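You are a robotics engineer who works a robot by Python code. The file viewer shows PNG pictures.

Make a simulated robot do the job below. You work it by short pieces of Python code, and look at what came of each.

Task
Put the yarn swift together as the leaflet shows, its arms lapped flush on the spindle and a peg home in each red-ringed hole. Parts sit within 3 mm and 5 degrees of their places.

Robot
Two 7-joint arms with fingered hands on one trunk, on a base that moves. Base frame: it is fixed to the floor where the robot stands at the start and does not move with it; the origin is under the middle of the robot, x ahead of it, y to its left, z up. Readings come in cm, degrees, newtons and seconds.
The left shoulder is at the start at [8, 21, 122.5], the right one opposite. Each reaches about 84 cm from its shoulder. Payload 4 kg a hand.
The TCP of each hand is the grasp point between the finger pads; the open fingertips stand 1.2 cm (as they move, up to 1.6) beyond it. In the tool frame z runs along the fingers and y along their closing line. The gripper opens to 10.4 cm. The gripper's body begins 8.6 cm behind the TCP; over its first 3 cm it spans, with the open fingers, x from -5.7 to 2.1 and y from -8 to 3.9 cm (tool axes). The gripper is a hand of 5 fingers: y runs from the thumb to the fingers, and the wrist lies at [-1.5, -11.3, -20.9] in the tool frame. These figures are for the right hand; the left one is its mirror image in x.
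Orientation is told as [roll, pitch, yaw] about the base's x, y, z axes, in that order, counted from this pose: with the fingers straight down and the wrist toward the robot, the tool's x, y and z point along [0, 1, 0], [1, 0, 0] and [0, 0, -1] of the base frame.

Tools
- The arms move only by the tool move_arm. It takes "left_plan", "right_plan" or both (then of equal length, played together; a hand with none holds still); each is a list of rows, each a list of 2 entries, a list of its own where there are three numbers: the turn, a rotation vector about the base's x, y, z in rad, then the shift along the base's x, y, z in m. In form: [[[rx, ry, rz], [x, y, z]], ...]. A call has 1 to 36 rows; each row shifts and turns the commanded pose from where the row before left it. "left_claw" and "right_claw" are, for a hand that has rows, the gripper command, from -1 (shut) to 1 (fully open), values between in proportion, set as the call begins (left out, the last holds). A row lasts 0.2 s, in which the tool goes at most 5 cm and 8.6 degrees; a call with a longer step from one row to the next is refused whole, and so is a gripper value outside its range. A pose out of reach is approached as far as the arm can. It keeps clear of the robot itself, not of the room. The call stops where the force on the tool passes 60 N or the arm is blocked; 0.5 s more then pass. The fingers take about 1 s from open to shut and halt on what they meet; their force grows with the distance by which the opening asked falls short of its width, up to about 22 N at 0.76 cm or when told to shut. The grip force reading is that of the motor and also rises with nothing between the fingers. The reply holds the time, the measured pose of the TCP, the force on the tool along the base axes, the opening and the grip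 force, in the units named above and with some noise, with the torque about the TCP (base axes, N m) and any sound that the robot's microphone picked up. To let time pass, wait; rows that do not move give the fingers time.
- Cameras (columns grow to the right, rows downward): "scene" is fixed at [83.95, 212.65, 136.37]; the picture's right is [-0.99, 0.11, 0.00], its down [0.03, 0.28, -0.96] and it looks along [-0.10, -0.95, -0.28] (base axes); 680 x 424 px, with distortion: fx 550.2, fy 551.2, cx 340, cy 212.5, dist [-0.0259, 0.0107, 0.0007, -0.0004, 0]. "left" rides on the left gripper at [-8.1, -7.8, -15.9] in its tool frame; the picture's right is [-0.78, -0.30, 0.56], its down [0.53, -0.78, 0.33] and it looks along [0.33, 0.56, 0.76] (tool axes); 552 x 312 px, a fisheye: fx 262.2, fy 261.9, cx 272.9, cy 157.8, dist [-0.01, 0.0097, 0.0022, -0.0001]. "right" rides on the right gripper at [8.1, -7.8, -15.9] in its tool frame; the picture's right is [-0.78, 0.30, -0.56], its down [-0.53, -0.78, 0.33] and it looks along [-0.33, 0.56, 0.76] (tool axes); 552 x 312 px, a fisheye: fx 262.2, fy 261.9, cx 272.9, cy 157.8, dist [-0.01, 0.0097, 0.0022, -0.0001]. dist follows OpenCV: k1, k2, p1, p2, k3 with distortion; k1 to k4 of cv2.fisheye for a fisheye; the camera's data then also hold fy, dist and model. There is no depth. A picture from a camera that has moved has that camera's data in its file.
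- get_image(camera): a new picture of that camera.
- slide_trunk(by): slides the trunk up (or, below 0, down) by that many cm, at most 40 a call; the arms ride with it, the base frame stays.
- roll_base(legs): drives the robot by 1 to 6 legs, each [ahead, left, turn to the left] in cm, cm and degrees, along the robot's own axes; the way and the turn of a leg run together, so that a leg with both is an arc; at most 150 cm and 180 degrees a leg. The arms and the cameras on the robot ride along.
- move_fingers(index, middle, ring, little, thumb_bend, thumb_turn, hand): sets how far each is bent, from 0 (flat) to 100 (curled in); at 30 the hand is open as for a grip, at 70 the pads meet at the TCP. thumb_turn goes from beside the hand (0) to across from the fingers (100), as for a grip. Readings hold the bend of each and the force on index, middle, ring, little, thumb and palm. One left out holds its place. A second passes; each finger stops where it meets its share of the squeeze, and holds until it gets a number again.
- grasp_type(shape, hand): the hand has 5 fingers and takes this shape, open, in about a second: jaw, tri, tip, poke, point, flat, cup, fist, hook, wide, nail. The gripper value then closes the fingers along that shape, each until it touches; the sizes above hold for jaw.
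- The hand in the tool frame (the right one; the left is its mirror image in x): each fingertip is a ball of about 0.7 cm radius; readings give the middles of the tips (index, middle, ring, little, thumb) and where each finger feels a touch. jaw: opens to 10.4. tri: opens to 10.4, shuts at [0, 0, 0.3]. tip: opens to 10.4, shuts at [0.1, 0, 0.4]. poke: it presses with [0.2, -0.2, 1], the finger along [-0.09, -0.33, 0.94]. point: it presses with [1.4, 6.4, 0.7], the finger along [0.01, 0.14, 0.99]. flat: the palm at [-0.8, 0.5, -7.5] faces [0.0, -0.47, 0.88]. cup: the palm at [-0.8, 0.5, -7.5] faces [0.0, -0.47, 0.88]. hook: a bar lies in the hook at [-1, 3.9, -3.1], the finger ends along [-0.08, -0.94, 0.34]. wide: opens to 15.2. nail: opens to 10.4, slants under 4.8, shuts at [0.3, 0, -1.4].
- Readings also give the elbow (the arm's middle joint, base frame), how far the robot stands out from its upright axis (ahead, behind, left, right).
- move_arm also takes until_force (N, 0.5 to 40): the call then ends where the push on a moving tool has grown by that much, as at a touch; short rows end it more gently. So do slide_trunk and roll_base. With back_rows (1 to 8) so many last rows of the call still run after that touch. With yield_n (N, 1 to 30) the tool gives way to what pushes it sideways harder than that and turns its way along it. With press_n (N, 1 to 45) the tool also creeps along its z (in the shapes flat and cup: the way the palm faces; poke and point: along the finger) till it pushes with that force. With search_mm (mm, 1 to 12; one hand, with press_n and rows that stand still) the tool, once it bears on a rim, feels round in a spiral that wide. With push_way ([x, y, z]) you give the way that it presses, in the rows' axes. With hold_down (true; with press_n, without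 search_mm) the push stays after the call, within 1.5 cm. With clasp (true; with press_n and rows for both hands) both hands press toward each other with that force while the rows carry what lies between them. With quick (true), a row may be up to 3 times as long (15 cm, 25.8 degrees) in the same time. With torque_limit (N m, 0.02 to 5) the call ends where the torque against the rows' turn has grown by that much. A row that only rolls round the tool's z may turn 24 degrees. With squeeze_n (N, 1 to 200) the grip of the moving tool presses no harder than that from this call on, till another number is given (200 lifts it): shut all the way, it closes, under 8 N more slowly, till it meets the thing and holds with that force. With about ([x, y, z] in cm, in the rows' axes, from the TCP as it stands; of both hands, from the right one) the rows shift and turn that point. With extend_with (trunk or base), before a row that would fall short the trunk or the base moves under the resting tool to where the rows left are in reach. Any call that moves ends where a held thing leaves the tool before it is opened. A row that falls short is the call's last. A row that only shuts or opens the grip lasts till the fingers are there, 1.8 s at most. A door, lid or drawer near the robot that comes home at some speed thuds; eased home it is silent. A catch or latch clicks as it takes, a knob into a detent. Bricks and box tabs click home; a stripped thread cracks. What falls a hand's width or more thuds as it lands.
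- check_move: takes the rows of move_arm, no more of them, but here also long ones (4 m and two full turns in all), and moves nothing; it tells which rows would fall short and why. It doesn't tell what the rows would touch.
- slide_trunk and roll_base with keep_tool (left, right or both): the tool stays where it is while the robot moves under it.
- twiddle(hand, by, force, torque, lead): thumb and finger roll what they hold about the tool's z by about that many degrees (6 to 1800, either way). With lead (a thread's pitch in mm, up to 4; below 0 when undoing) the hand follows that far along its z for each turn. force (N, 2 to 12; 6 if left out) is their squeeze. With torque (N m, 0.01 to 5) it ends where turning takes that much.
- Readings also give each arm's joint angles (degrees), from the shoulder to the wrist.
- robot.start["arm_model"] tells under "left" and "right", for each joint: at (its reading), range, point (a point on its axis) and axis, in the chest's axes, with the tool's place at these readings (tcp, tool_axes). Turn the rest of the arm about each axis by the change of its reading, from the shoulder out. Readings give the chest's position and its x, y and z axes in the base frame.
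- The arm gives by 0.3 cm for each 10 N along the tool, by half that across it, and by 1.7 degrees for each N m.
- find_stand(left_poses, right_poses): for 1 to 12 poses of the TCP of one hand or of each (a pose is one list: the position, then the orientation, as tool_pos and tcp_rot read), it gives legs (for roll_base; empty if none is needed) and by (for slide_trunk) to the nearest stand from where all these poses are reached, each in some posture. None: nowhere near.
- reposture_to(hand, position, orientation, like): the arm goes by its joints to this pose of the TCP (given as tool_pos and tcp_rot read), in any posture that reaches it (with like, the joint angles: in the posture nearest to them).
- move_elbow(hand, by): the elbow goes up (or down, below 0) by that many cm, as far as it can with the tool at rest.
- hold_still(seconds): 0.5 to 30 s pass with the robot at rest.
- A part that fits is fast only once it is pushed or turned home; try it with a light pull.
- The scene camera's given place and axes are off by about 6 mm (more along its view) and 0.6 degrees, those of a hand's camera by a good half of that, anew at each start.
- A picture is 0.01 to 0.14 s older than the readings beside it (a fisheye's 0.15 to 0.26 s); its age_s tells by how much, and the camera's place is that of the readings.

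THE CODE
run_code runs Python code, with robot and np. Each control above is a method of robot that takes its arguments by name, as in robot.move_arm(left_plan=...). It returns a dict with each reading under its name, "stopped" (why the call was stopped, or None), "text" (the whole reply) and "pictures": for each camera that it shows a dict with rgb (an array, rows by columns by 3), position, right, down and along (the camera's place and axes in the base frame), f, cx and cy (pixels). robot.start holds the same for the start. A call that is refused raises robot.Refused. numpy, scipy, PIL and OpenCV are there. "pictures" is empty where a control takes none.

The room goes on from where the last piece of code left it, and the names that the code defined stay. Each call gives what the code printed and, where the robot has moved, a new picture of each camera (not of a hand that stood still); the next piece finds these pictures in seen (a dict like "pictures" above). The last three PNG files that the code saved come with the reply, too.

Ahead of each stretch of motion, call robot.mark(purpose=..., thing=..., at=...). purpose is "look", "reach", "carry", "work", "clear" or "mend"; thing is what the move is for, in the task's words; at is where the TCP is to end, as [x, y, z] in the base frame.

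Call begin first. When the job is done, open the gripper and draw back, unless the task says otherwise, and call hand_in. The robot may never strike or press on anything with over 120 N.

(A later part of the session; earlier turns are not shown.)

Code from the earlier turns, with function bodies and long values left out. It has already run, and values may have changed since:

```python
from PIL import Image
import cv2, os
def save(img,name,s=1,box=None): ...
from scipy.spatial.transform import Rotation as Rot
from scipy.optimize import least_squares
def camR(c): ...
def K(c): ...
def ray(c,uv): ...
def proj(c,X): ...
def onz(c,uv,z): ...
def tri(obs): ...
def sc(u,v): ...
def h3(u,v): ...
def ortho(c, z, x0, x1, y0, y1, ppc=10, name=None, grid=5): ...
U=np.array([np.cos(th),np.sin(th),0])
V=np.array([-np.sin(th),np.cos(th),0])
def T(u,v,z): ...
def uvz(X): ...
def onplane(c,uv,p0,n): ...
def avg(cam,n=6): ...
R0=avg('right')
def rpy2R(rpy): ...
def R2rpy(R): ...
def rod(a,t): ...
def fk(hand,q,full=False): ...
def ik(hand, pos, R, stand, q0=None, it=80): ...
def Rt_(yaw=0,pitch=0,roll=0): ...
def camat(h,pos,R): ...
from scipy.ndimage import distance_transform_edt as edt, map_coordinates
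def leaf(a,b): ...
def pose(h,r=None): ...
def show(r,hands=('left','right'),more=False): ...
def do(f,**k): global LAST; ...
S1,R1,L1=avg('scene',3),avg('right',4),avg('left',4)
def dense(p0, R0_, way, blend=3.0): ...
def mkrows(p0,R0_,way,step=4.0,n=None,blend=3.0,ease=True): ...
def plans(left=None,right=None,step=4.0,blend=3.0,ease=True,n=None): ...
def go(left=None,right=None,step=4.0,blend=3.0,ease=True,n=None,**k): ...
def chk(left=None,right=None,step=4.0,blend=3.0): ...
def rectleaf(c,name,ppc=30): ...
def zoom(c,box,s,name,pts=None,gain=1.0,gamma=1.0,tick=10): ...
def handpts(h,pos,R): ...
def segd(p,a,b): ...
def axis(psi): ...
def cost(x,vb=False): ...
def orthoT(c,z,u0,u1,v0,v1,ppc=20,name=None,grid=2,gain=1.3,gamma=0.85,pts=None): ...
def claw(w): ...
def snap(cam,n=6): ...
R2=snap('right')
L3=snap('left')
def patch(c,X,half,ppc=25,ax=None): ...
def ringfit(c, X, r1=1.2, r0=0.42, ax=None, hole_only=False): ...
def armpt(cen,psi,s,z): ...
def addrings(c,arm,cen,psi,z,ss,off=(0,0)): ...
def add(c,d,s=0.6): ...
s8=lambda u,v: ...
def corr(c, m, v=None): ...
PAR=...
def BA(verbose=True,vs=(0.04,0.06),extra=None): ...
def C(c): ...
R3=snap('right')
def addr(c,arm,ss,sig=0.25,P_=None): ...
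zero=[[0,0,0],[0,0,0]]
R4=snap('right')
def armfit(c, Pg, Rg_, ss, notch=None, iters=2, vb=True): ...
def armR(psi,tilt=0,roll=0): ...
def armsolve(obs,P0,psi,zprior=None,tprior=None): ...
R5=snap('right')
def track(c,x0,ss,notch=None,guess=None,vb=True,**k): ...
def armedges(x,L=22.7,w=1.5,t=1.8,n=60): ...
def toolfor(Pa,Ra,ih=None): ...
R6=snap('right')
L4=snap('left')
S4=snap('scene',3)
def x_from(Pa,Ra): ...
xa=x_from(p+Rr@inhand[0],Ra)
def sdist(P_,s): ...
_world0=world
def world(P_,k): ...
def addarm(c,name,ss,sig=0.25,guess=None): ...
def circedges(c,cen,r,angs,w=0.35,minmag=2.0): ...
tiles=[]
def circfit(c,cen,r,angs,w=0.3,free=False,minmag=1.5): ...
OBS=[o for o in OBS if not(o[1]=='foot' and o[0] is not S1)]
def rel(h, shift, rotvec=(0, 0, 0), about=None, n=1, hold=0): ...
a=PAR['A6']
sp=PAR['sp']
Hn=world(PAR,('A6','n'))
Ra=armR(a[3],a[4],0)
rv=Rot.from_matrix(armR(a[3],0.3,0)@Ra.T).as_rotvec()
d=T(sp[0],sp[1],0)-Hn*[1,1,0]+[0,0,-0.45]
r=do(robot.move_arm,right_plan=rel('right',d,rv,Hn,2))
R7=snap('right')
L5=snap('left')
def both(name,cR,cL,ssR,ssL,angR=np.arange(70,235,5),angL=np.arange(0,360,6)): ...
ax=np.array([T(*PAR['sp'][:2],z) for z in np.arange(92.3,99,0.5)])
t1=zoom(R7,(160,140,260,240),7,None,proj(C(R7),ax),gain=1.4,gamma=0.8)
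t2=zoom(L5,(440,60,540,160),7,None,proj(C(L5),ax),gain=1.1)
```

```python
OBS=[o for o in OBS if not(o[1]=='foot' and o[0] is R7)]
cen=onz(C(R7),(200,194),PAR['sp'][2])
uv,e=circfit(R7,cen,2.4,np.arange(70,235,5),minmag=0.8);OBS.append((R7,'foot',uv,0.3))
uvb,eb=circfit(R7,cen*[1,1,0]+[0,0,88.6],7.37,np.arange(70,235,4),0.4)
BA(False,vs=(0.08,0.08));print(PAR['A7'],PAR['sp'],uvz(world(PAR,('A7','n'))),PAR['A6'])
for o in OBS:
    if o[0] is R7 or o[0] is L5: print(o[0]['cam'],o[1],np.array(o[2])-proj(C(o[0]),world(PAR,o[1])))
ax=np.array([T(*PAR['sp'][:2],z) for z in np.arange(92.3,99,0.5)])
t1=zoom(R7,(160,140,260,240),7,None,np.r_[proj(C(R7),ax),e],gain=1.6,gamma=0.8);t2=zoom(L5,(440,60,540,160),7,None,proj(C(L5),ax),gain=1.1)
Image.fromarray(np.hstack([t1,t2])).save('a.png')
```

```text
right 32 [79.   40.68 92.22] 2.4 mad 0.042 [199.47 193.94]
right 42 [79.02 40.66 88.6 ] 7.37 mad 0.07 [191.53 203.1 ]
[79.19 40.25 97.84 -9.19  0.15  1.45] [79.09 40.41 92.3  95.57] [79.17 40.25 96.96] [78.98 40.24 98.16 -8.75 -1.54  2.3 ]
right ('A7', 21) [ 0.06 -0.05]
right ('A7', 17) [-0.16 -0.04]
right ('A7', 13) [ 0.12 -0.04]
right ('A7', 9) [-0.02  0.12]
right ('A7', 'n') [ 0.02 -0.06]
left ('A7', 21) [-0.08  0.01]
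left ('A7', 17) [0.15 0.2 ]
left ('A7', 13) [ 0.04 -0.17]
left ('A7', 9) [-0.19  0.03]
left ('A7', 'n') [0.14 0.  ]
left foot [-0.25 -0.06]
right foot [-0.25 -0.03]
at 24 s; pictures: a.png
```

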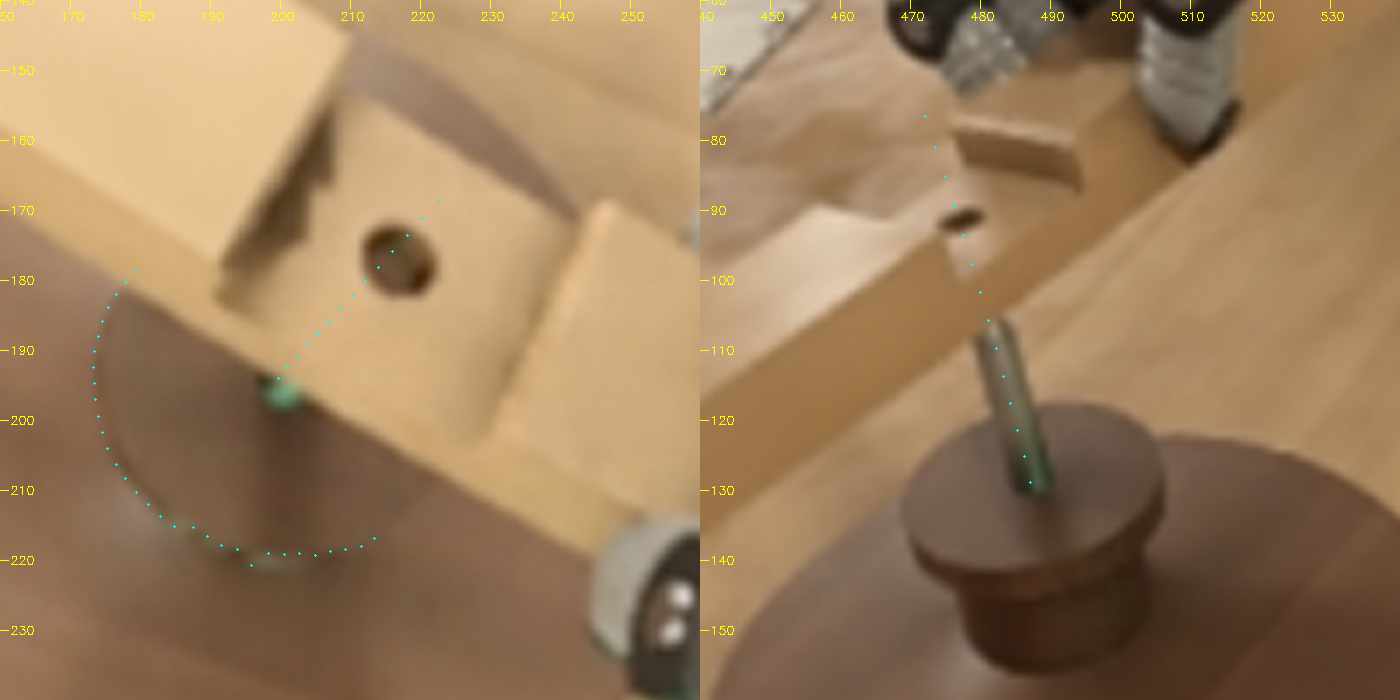

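```python
robot.mark(purpose='carry',thing='the arm with the notch up, onto the spindle',at=list((pose('right')[0]+[0,0,-3.8]).round(1)))
rows=rel('right',T(-0.07,0.12,-0.15))+rel('right',[0,0,-1.2],n=6)+rel('right',[0,0,-2.0],n=5)+rel('right',[0,0,-0.7],n=5)
r=do(robot.move_arm,right_plan=rows,until_force=2.5);show(r,['right'],True)
R8=snap('right');L6=snap('left')
t1=zoom(R8,(160,130,280,250),6,None,gain=1.6,gamma=0.8);t2=zoom(L6,(430,60,550,180),6,None,gain=1.1)
Image.fromarray(np.hstack([t1,t2])).save('a.png')
```

```text
t 28.4 stopped stopped in row 17 (right hand): the force on the tool changed by as much as was asked; the commanded pose now lies on the row's line, as far along as the tool got
  right uvz [78.38 36.41 94.05] rot [5.3, -0.1, 9.5] F [ 0.22  0.04 -0.6 ] Tq [-0.01 -0.04 -0.04] gap 2.13 grip 22.2 ff [12.3, 5.3, 2.6, 0.0, 19.4, 0.0]
    q [-76.9, 55.1, 47.7, 67.8, -58.4, -74.6, 39.7] elbow [ 41.41  20.48 104.48] tips [[0.46, 1.85, 0.39], [-1.13, 1.76, 0.36], [-2.69, 1.68, 0.01], [-4.37, 1.45, -1.2], [0.13, -2.05, 0.27]]
 base [23.01, 25.86, 16.5] chest [23.48, 25.96, 122.65]
at 28 s; pictures: scene, right, a.png
```

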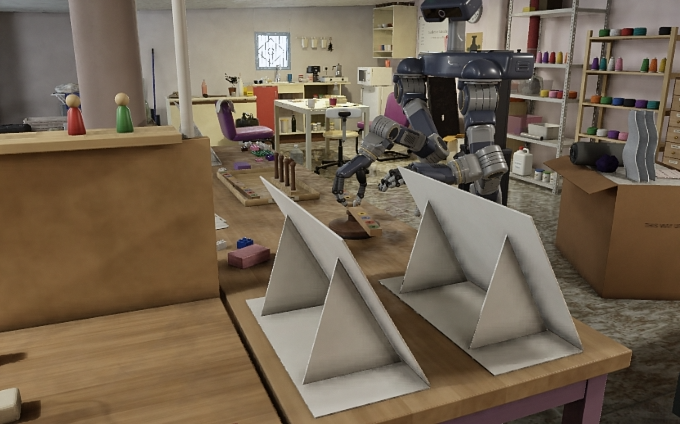

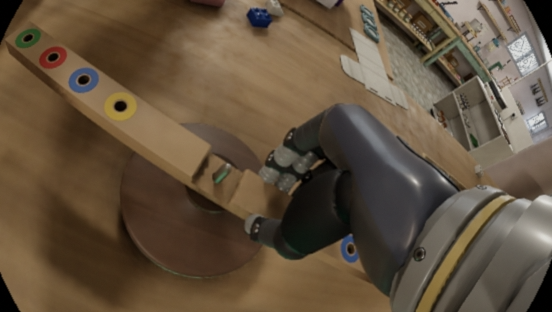

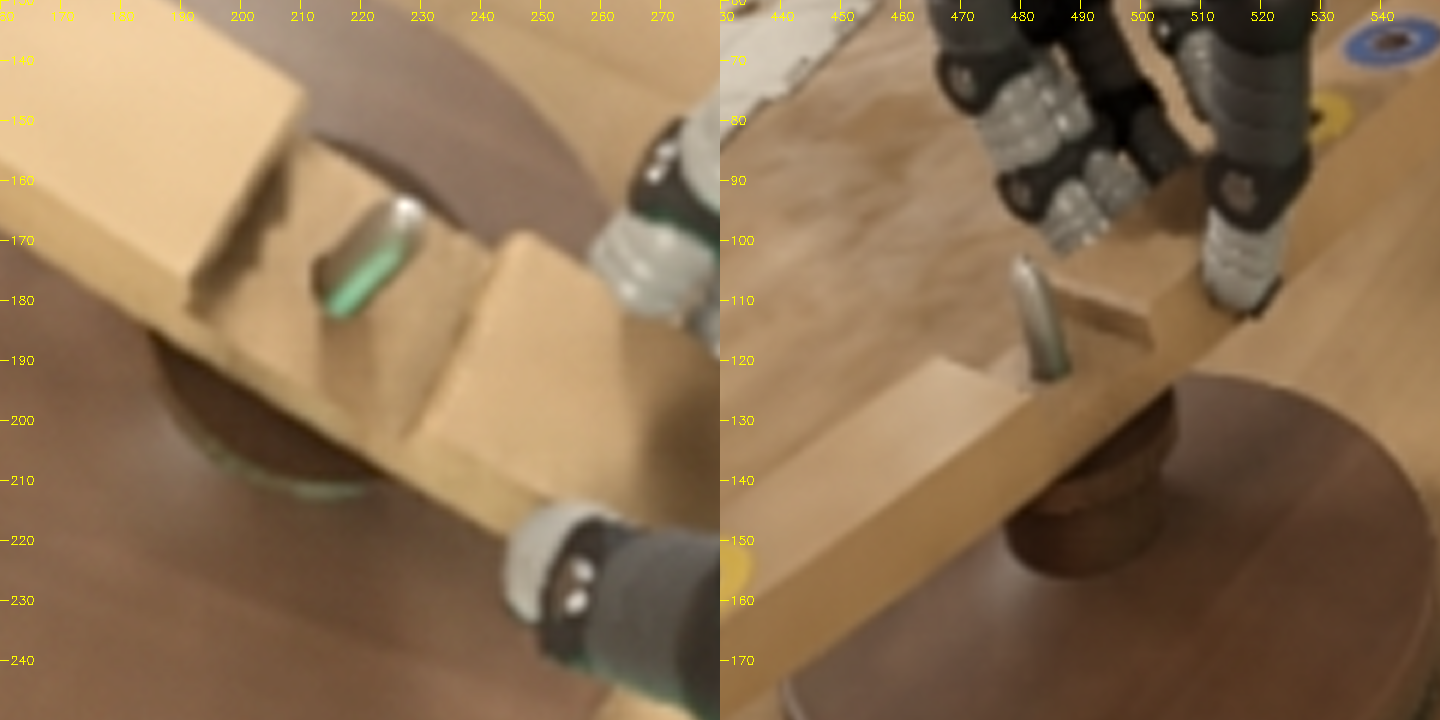

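```python
# far wall of the tray: profiles across it in three views, for two assumed heights
tiles=[]
for c in (R0,R2,R3):
    tiles.append(orthoT(C(c),88.45,96,105,-34,-12,50,None,grid=1,gain=1.5))
Image.fromarray(np.vstack(tiles)).save('a.png')
print(PAR['B'],PAR['geo'])
```

```text
[ 99.65 -24.1    3.67] [88.42  8.96  3.99]
at 28 s; pictures: a.png
```

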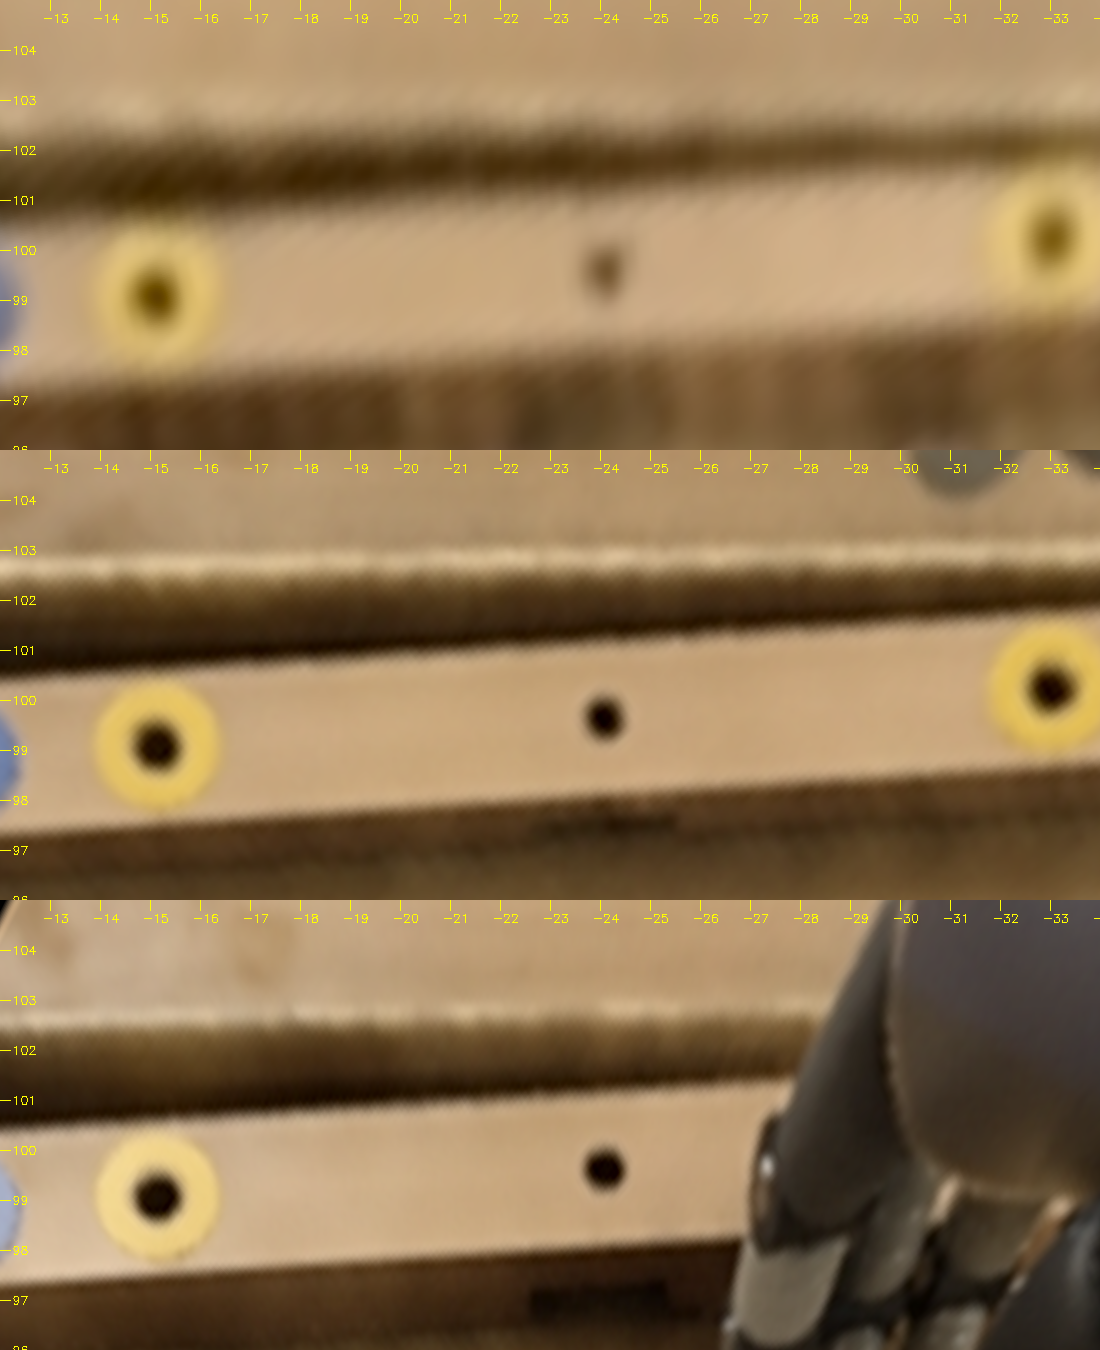

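```python
p,Rr=pose('right')
robot.mark(purpose='clear',thing='the arm with the notch up',at=list((p+[0,0,6]).round(1)))
r=do(robot.move_arm,right_plan=[zero],right_claw=claw(5.0));show(r,['right'])
tch=T(98.35,-27.8,89.6);Rb=Rt_(2.0)
way=[(p+[0,0,6],Rr),(T(90,8,104),Rt_(0)),(T(97.5,-22,101),Rb),(tch+[0,0,4],Rb),(tch+[0,0,1.0],Rb)]
chk(right=way,blend=6)
robot.mark(purpose='reach',thing='the arm with the notch down',at=list(tch.round(1)))
r=go(right=way,blend=6,step=4.3);show(r,['right'],True)
R9=snap('right');L7=snap('left');S5=snap('scene',3)
orthoT(C(R9),88.45,90,105,-34,-4,40,'a.png',grid=1);
zoom(L7,(280,0,552,240),4.5,'b.png');
```

```text
t 29.8 stopped None
  right uvz [78.36 36.41 94.09] rot [5.4, -0.1, 9.5] F [-0.25 -0.13 -0.4 ] Tq [-0.02  0.04  0.01] gap 4.89 grip 0.1 ff [0.0, 0.1, 0.0, 0.0, 0.0, 0.0]
every row is in reach
right fingertips at the last pose, as now bent (base frame): [[105.1, 2.8, 89.9], [105.6, 1.2, 89.9], [106.1, -0.4, 90.3], [106.8, -1.8, 91.6], [99.1, 0.1, 90.0]]
t 35.1 stopped None
  right uvz [ 98.32 -27.71  90.21] rot [-0.2, 0.0, 18.8] F [ 0.56 -0.58  0.3 ] Tq [-0.02 -0.03  0.03] gap 4.94 grip 0.0 ff [0.1, 0.1, 0.0, 0.0, 0.1, 0.0]
    q [15.8, 70.1, 57.5, 29.7, -24.8, -61.3, -50.6] elbow [ 64.94  -9.06 111.7 ] tips [[0.61, 3.18, 0.45], [-1.09, 3.13, 0.37], [-2.68, 3.21, 0.03], [-4.3, 3.4, -1.29], [-0.01, -3.29, 0.35]]
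 base [23.01, 25.86, 16.5] chest [23.73, 25.82, 122.75]
at 35 s; pictures: scene, right, a.png, b.png
```

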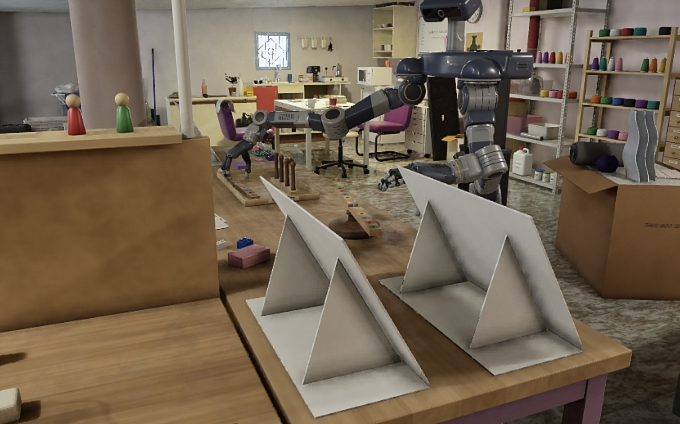

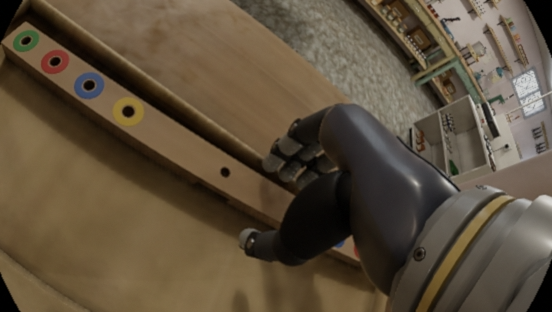

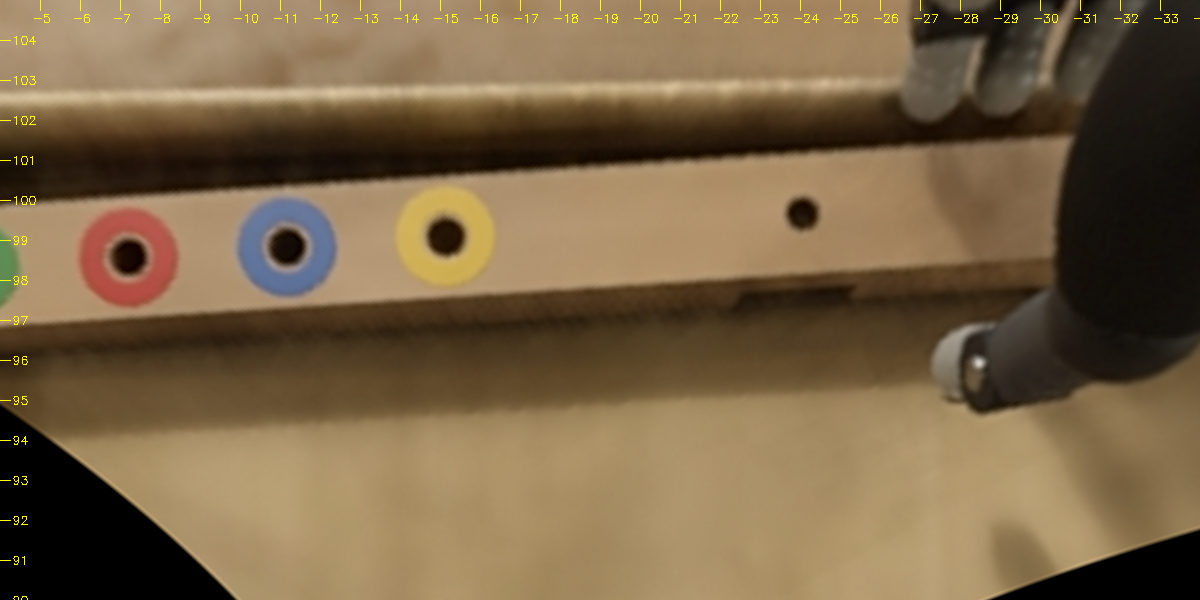

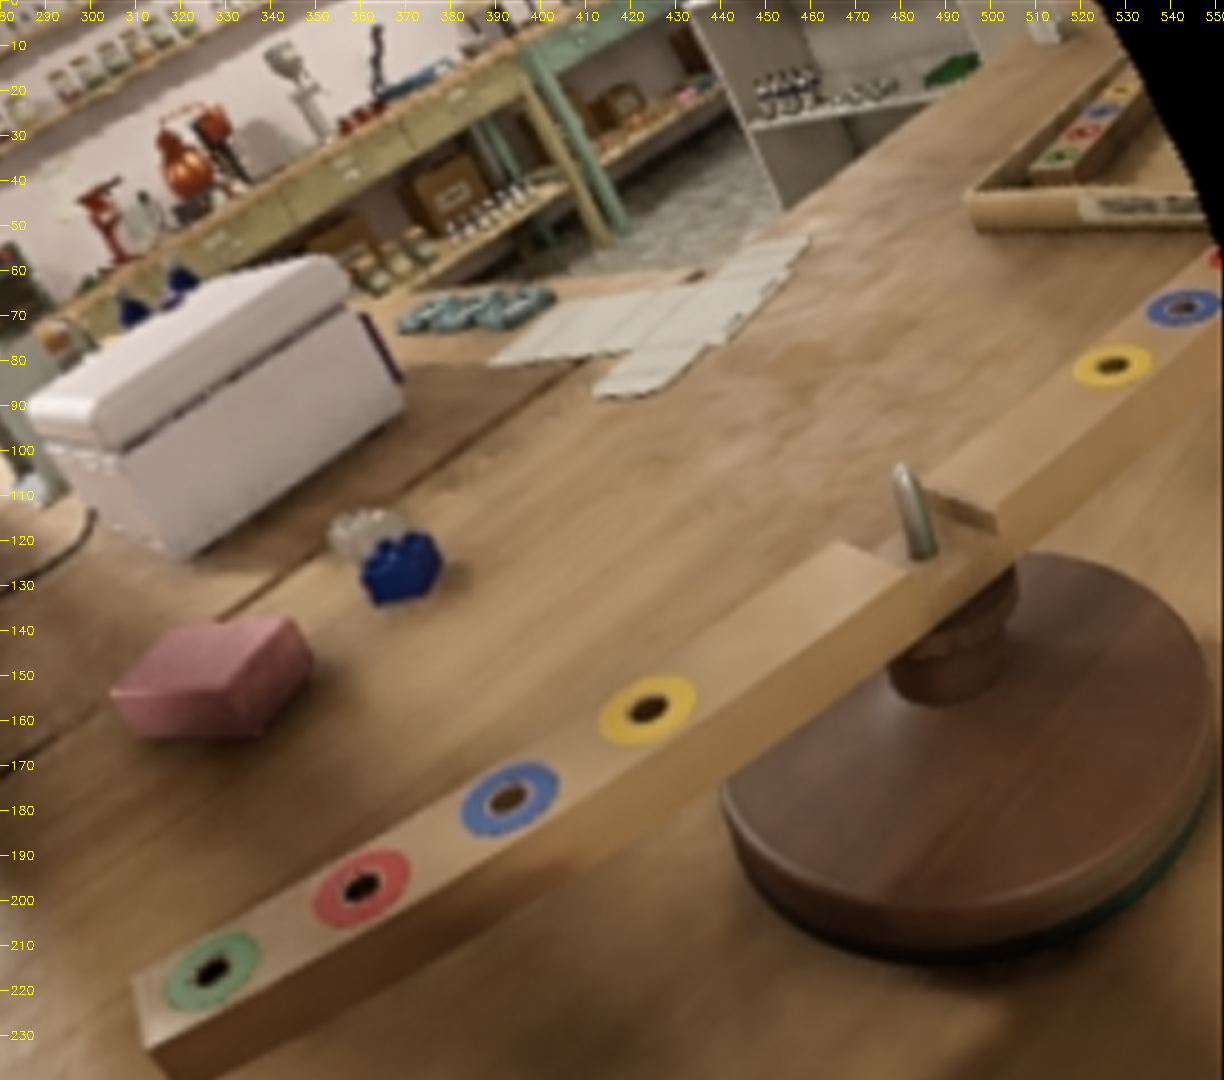

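```python
addr(R9,'B',[17,13,9,0])
p,Rr=pose('right')
robot.mark(purpose='work',thing='the arm with the notch down, drawn off the tray wall',at=list((p+T(-1.5,0,-0.7)).round(1)))
r=do(robot.move_arm,right_plan=rel('right',[0,0,-1.3],n=6),until_force=2.5);show(r,['right'])
r=do(robot.move_arm,right_plan=rel('right',T(-1.6,0,0),n=5),press_n=3.5);show(r,['right'],True)
R10=snap('right')
orthoT(C(R10),88.45,90,105,-34,-4,40,'a.png',grid=1);
```

```text
B 17 [54.35 61.12] [98.57 -7.17 88.42] 1.22 2.0
B 13 [88.7  84.71] [ 98.85 -11.15  88.42] 1.22 1.4
B 9 [127.82 111.18] [ 99.09 -15.13  88.42] 1.26 0.9
B 0 [224.8  171.86] [ 99.68 -24.07  88.42] 0.4 3.9
t 37.0 stopped stopped in row 6 (right hand): the force on the tool changed by as much as was asked; the commanded pose now lies on the row's line, as far along as the tool got
  right uvz [ 98.36 -27.83  89.29] rot [-0.1, -0.2, 18.8] F [-1.04 -0.    1.6 ] Tq [-0.02 -0.02 -0.04] gap 4.89 grip 0.0 ff [0.6, 1.5, 0.0, 0.0, 0.0, 0.1]
t 38.4 stopped None
  right uvz [ 96.94 -27.8   88.84] rot [0.0, -0.2, 18.8] F [ 0.52 -0.36  0.6 ] Tq [ 0.03 -0.02 -0.03] gap 5.02 grip 0.0 ff [0.6, 0.1, 0.1, 0.0, 0.1, 0.0]
    q [14.1, 66.9, 58.3, 35.2, -22.5, -62.8, -53.4] elbow [ 64.33  -7.79 109.98] tips [[0.61, 3.18, 0.45], [-0.96, 3.19, 0.44], [-2.68, 3.21, 0.03], [-4.3, 3.4, -1.29], [-0.01, -3.29, 0.35]]
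 base [23.01, 25.86, 16.5] chest [23.73, 25.83, 122.74]
at 38 s; pictures: scene, right, a.png
```

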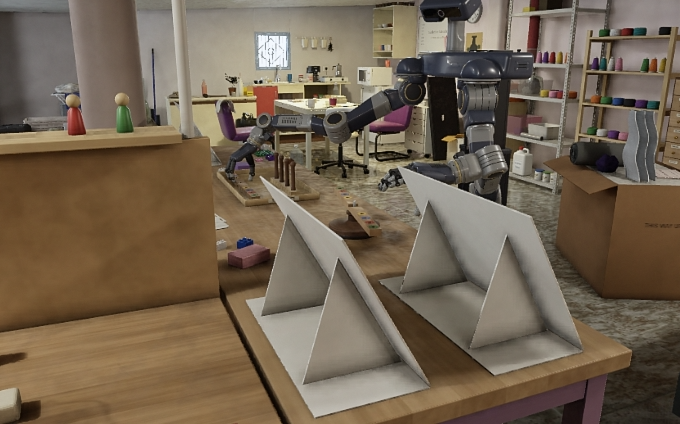

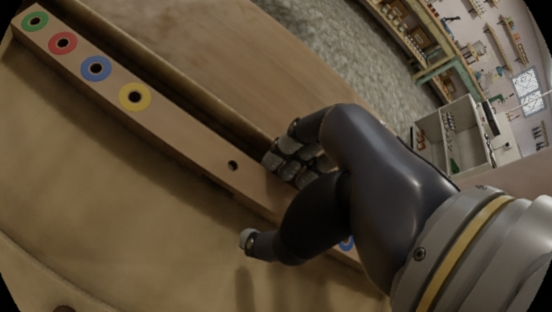

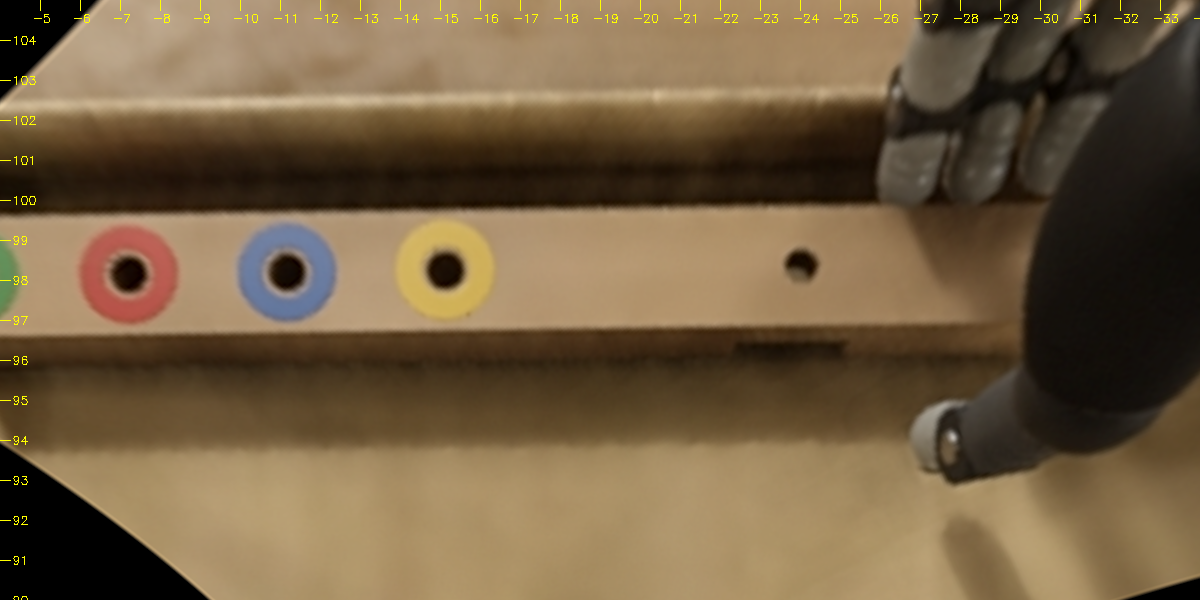

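```python
p,Rr=pose('right')
g=T(97.8,-27.7,88.05)
robot.mark(purpose='reach',thing='the arm with the notch down',at=list(g.round(1)))
r=go(right=[(T(97.7,-27.72,88.85),Rt_(1.8)),(g,Rt_(1.8))],n=4,blend=0.4,until_force=4);show(r,['right'])
r=do(robot.move_arm,right_plan=[zero],right_claw=-1);show(r,['right'],True)
R11=snap('right')
orthoT(C(R11),88.45,90,105,-34,-4,40,'a.png',grid=1);
```

```text
t 39.8 stopped stopped in row 4 (right hand): the force on the tool changed by as much as was asked; the commanded pose now lies on the row's line, as far along as the tool got
  right uvz [ 97.66 -27.69  88.6 ] rot [-0.2, -0.1, 18.3] F [-1.17 -0.07  0.8 ] Tq [ 0.   -0.06 -0.01] gap 4.91 grip 0.0 ff [0.0, 1.3, 0.0, 0.0, 0.0, 0.0]
t 41.3 stopped None
  right uvz [ 97.76 -27.83  88.49] rot [-0.1, 0.0, 18.4] F [ 0.49 -0.46 -0.2 ] Tq [ 0.02 -0.03  0.09] gap 2.51 grip 22.5 ff [9.2, 4.9, 2.8, 0.1, 16.8, 0.0]
    q [15.4, 67.7, 57.5, 31.2, -23.2, -60.4, -51.6] elbow [ 64.58  -8.6  110.32] tips [[0.56, 1.98, 0.39], [-1.16, 1.93, 0.45], [-2.64, 1.78, -0.02], [-4.31, 1.47, -1.34], [-0.01, -2.08, 0.27]]
 base [23.01, 25.86, 16.5] chest [23.74, 25.81, 122.74]
at 41 s; pictures: scene, right, a.png
```

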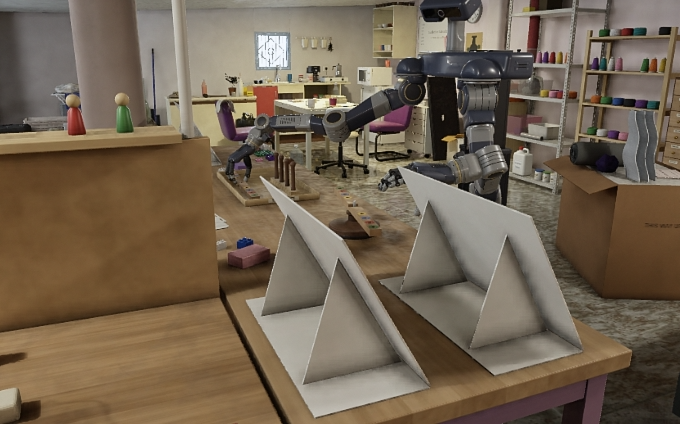

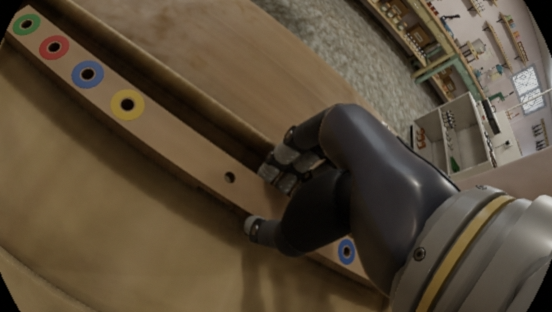

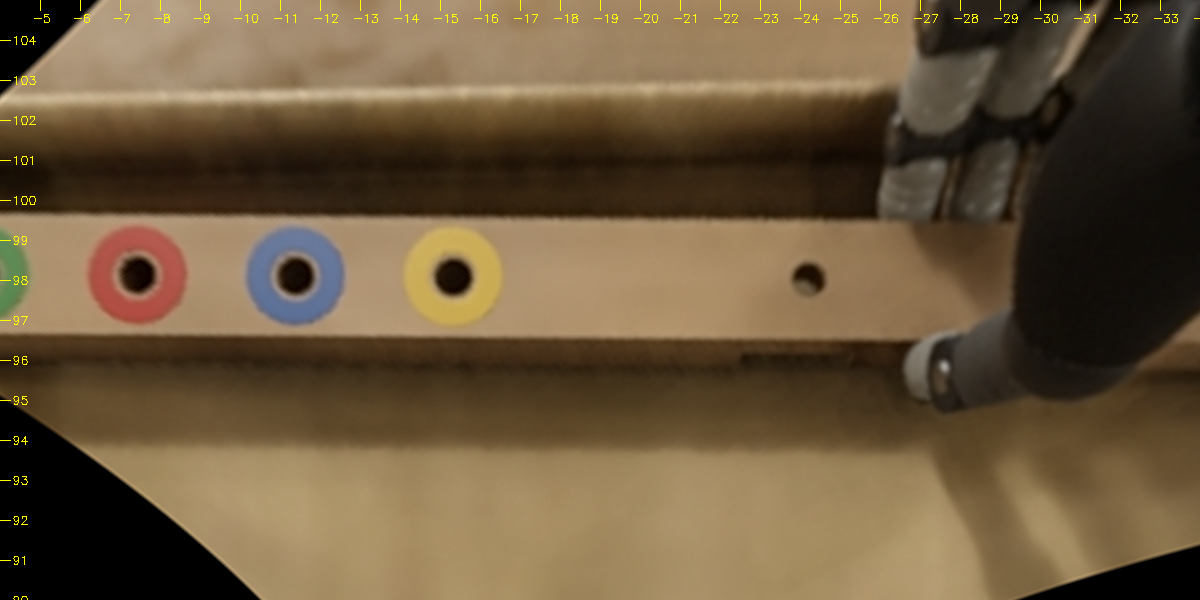

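```python
p,Rr=pose('right')
robot.mark(purpose='mend',thing='the arm with the notch down, gripped too high',at=list((p+[0,0,-0.45]).round(1)))
r=do(robot.move_arm,right_plan=[zero,zero]+rel('right',T(0,0.05,-0.45),n=3),right_claw=claw(3.7),until_force=4);show(r,['right'],True)
r=do(robot.move_arm,right_plan=[zero],right_claw=-1);show(r,['right'],True)
R12=snap('right')
orthoT(C(R12),88.45,90,105,-34,-4,40,'a.png',grid=1);
```

```text
t 43.5 stopped None
  right uvz [ 97.6  -27.67  88.11] rot [-0.2, -0.2, 18.2] F [-1.97 -0.67  1.9 ] Tq [-0.04 -0.11 -0.06] gap 3.59 grip 0.1 ff [0.1, 2.6, 0.0, 0.0, 0.1, 0.0]
    q [15.4, 67.4, 57.5, 31.0, -23.0, -59.8, -51.7] elbow [ 64.45  -8.59 110.41] tips [[0.56, 2.43, 0.45], [-1.11, 2.34, 0.33], [-2.84, 2.61, -0.1], [-4.27, 2.83, -1.14], [0.03, -2.53, 0.25]]
 base [23.01, 25.86, 16.5] chest [23.6, 25.64, 122.54]
t 44.4 stopped None
  right uvz [ 97.63 -27.66  88.05] rot [0.1, 0.3, 18.2] F [-0.4   0.75  0.5 ] Tq [-0.01  0.    0.03] gap 2.56 grip 22.0 ff [2.3, 0.5, 1.9, 0.0, 4.8, 0.0]
    q [15.8, 67.7, 57.3, 30.0, -23.4, -59.8, -51.1] elbow [ 64.15  -8.83 110.36] tips [[0.61, 1.87, 0.43], [-1.11, 1.79, 0.37], [-2.79, 1.57, 0.11], [-4.3, 1.6, -1.18], [-0.03, -2.39, 0.35]]
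 base [23.01, 25.86, 16.5] chest [23.64, 25.63, 122.61]
at 44 s; pictures: scene, right, a.png
```

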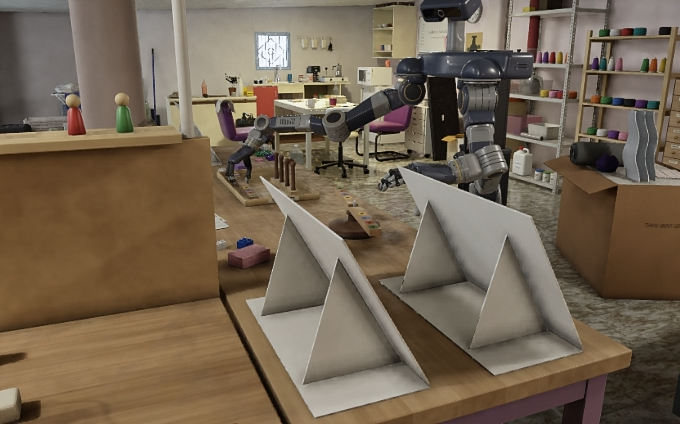

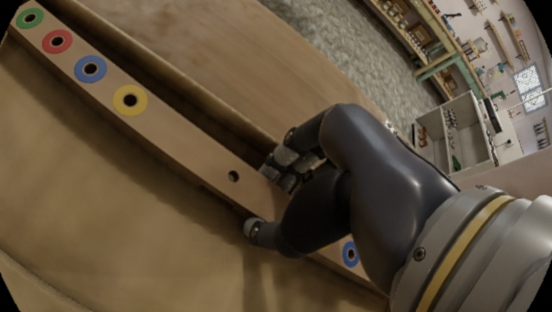

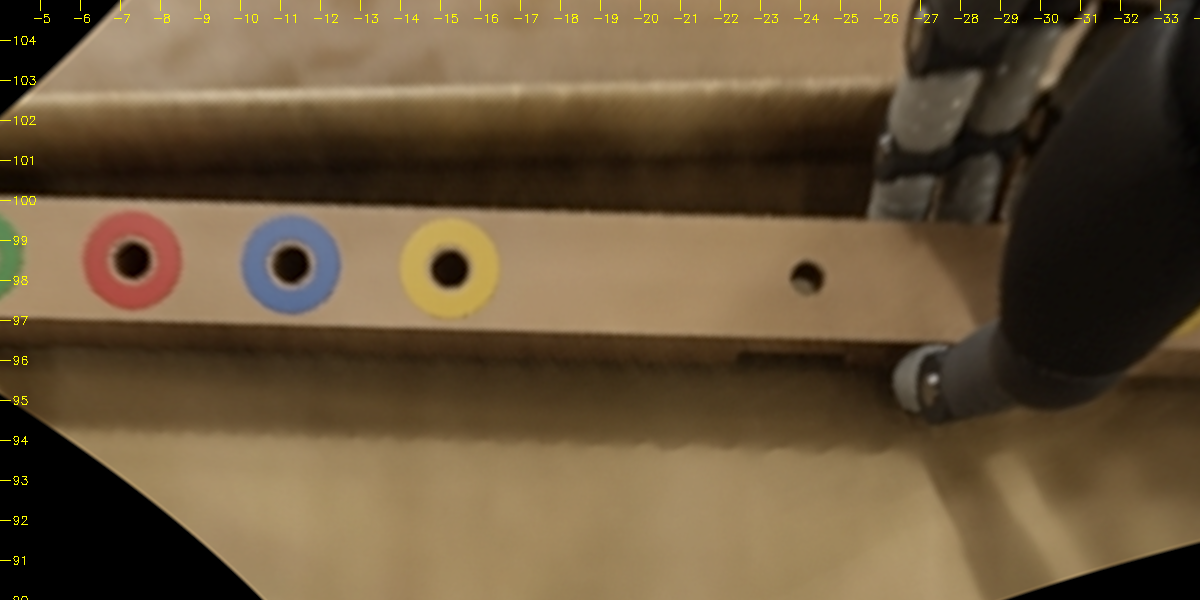

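```python
r=do(robot.hold_still,seconds=0.5);show(r,['right'],True)
if r['right_finger forces'][4]>12:
    p,Rr=pose('right');Rc=snap('right')
    xb,ob=track(Rc,np.r_[T(98.05,-24.15,88.45),-1.5,0],[21,17,13,9,0],vb=False)
    inhand=(Rr.T@(xb[:3]-p),Rr.T@armR(*xb[3:]));print(inhand)
    robot.mark(purpose='carry',thing='the arm with the notch down',at=list(T(83,40,98.5).round(1)))
    r=go(right=[(p+T(-0.3,0,4),Rr),(p+T(-3,1,15.5),Rr)],step=3.2);show(r,['right'],True)
    R13=snap('right')
```

```text
t 44.9 stopped None
  right uvz [ 97.62 -27.67  88.09] rot [0.1, 0.4, 18.3] F [ 0.49 -0.46  0.6 ] Tq [-0.04 -0.05  0.04] gap 2.05 grip 21.9 ff [12.5, 4.6, 4.3, 0.0, 21.6, 0.1]
    q [15.9, 67.7, 57.3, 30.0, -23.4, -59.8, -51.2] elbow [ 64.59  -9.07 110.36] tips [[0.61, 1.87, 0.43], [-1.11, 1.79, 0.37], [-2.79, 1.57, 0.11], [-4.2, 1.41, -1.29], [-0.03, -2.04, 0.3]]
 base [23.01, 25.86, 16.5] chest [23.63, 25.63, 122.62]
arm centre [ 98.15 -24.16  88.47] psi -2.24 tilt -0.17 sd [0.03 0.01 0.04 0.1  0.16] rms px 0.13
arm centre [ 98.15 -24.16  88.47] psi -2.24 tilt -0.17 sd [0.03 0.01 0.04 0.1  0.16] rms px 0.13
(array([ 3.49,  0.63, -0.37]), array([[ 1.  ,  0.07,  0.  ],
       [ 0.07, -1.  , -0.01],
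       [ 0.  ,  0.01, -1.  ]]))
t 46.4 stopped stopped in row 5 (right hand): the held thing left the tool; the commanded pose is now the measured one
  right uvz [ 96.32 -27.51  96.32] rot [-0.1, 0.1, 18.1] F [-0.87 -0.47  1.1 ] Tq [0. 0. 0.] gap 0.16 grip 0.2 ff [0.0, 0.0, 0.0, 0.1, 0.0, 0.0]
    q [10.9, 71.4, 56.0, 44.2, -24.7, -73.3, -50.2] elbow [ 65.64  -6.45 111.75] tips [[0.53, 0.67, 0.4], [-1.07, 0.84, 0.4], [-2.72, 0.85, 0.04], [-4.3, 0.76, -1.27], [0.02, -0.87, 0.33]]
 base [23.01, 25.86, 16.5] chest [23.68, 25.7, 122.66]
at 46 s; pictures: scene, right
```

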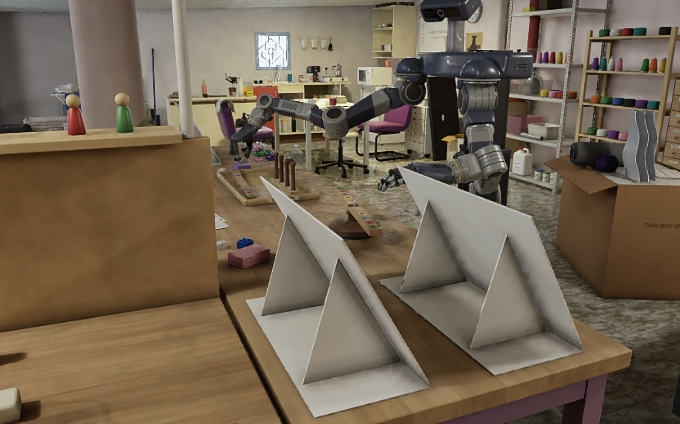

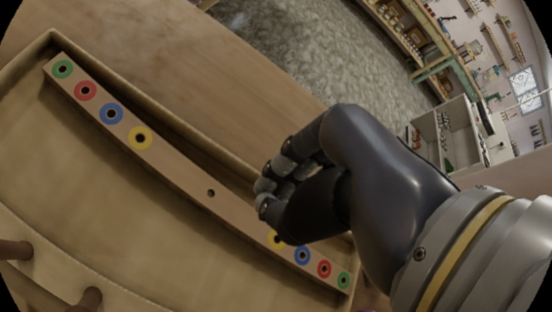

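```python
print(r['text'][-400:])
def ballpts(c,X,rad=0.7,n=24):
    d=X-c['position'];d/=np.linalg.norm(d);a=np.cross(d,[0.3,0.1,1]);a/=np.linalg.norm(a);b=np.cross(d,a)
    t=np.linspace(0,2*np.pi,n,endpoint=False);return proj(c,X+rad*(np.cos(t)[:,None]*a+np.sin(t)[:,None]*b))
def tipsov(c,tool,tips): return np.vstack([ballpts(C(c),tool[0]+tool[1]@np.array(t)) for t in tips])
tips6=[[0.61,1.78,0.44],[-1.13,1.76,0.36],[-2.69,1.68,0.01],[0.04,-2.13,0.25]]
tips9=[[0.61,3.18,0.45],[-1.09,3.13,0.37],[-2.68,3.21,0.03],[-0.01,-3.29,0.35]]
tips0=[[0.56,5.82,0.32],[-1.12,5.85,0.34],[-2.82,5.92,0.02],[-0.03,-5.95,0.21]]
t1=zoom(R9,(220,120,340,270),5,None,tipsov(R9,R9['tool'],tips9),gain=1.8,gamma=0.8)
t2=zoom(R0,(215,105,335,300),3.84,None,tipsov(R0,R0['tool'],tips0),gain=1.8,gamma=0.8)
t3=zoom(L4,(450,20,540,110),8.33,None,tipsov(L4,R6['tool'],tips6),gain=1.2,gamma=0.9)
h=min(t.shape[0] for t in(t1,t2,t3));Image.fromarray(np.hstack([t1[:h],t2[:h]])).save('a.png');Image.fromarray(t3).save('b.png')
zoom(S4,(325,160,385,225),12,'c.png',tipsov(S4,R6['tool'],tips6),gain=1.2);
```

```text
w a turn about the tool's z of: [90.0, -30.0]
trunk travel left (down, up): [-60.2, 23.8]
robot x, y, heading: [23.01, 25.86, 16.5]
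stands out: [71.7, 27.0, 59.4, 52.2]
chest position: [23.68, 25.7, 122.66]
chest axes: [[0.9583, 0.2857, -0.0032], [-0.2857, 0.9583, 0.0002], [0.0031, 0.0007, 1.0]]
stopped in row 5 (right hand): the held thing left the tool; the commanded pose is now the measured one
at 46 s; pictures: a.png, b.png, c.png
```

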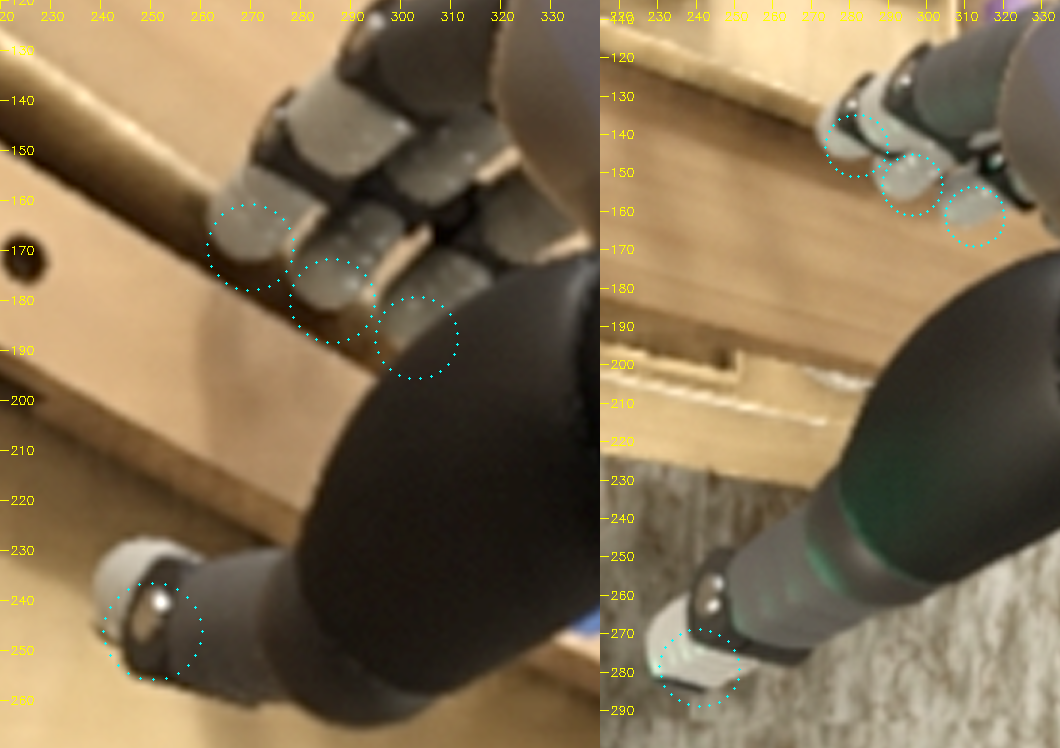

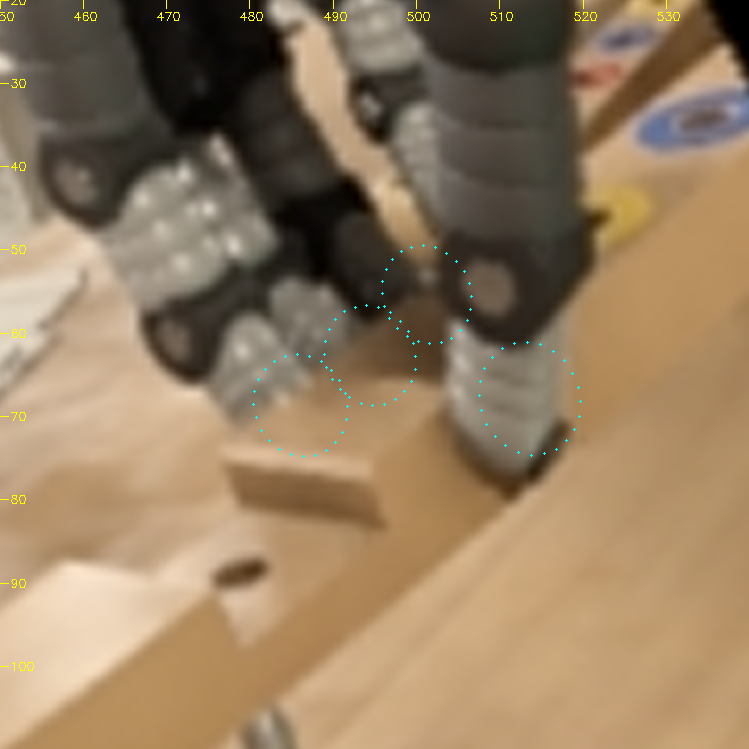

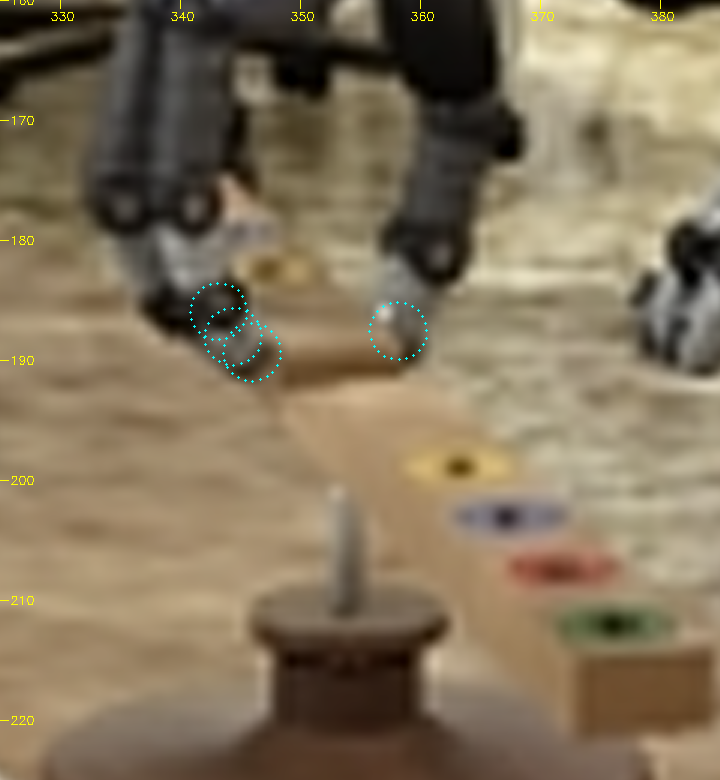

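```python
print(r['text'][:1500])
t1=zoom(R12,(150,110,390,290),4,None,gain=2.0,gamma=0.8);t2=zoom(Rc,(150,110,390,290),4,None,gain=2.0,gamma=0.8)
Image.fromarray(np.vstack([t1,t2])).save('a.png')
orthoT(C(R13),88.45,88,106,-50,3,26,'b.png',grid=2,gain=1.5);
t1=zoom(R4,(150,110,390,290),4,None,gain=2.0,gamma=0.8);t2=zoom(R5,(150,110,390,290),4,None,gain=1.6,gamma=0.8)
Image.fromarray(np.vstack([t1,t2])).save('c.png')
```

```text
t: 46.4
left_tool_pos: [55.77, 82.77, 101.37]
left_tcp_rot: [-5.9, -37.7, 4.2]
left_ft_force: [0.3, -0.7, 0.3]
left_torque: [-0.03, -0.02, 0.03]
left_finger_gap: 10.36
left_finger_force: 0.1
left_shape: jaw
left_bend: [30.0, 30.0, 30.0, 30.0, 30.0, 97.0]
left_finger forces: [0.1, 0.1, 0.0, 0.1, 0.0, 0.0]
left_fingertips: [[-0.63, 5.86, 0.28], [1.05, 5.9, 0.4], [2.83, 6.0, 0.0], [4.33, 5.67, -1.94], [0.03, -5.87, 0.18]]
left_joint angles: [70.7, 28.0, -14.2, 90.2, 75.8, -81.5, -54.1]
left_elbow: [24.97, 60.28, 95.56]
right_tool_pos: [100.17, 0.98, 96.32]
right_tcp_rot: [-0.1, 0.1, 18.1]
right_ft_force: [-0.7, -0.7, 1.1]
right_torque: [0.0, 0.0, 0.0]
right_finger_gap: 0.16
right_finger_force: 0.2
right_shape: jaw
right_bend: [70.0, 69.0, 70.0, 71.0, 70.0, 100.0]
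right_finger forces: [0.0, 0.0, 0.0, 0.1, 0.0, 0.0]
right_fingertips: [[0.53, 0.67, 0.4], [-1.07, 0.84, 0.4], [-2.72, 0.85, 0.04], [-4.3, 0.76, -1.27], [0.02, -0.87, 0.33]]
right_joint angles: [10.9, 71.4, 56.0, 44.2, -24.7, -73.3, -50.2]
right_elbow: [64.77, 12.46, 111.75]
right joints allow a turn about the tool's z of: [90.0, -30.0]
trunk travel left (down, up): [-60.2, 23.8]
robot x, y, heading: [23.01, 25.86, 16.5]
stands out: [71.7, 27.0, 59.4, 52.2]
chest position: [23.68, 25.7, 122.66]
chest axes: [[0.9583, 0.2857, -0.0032], [-0.2857, 0.9583, 0.0002], [0.0031, 0.0007, 1.0]]
stopped in row 5 (right hand): the held thing left the tool; the commanded pose is now the measured one
at 46 s; pictures: a.png, b.png, c.png
```

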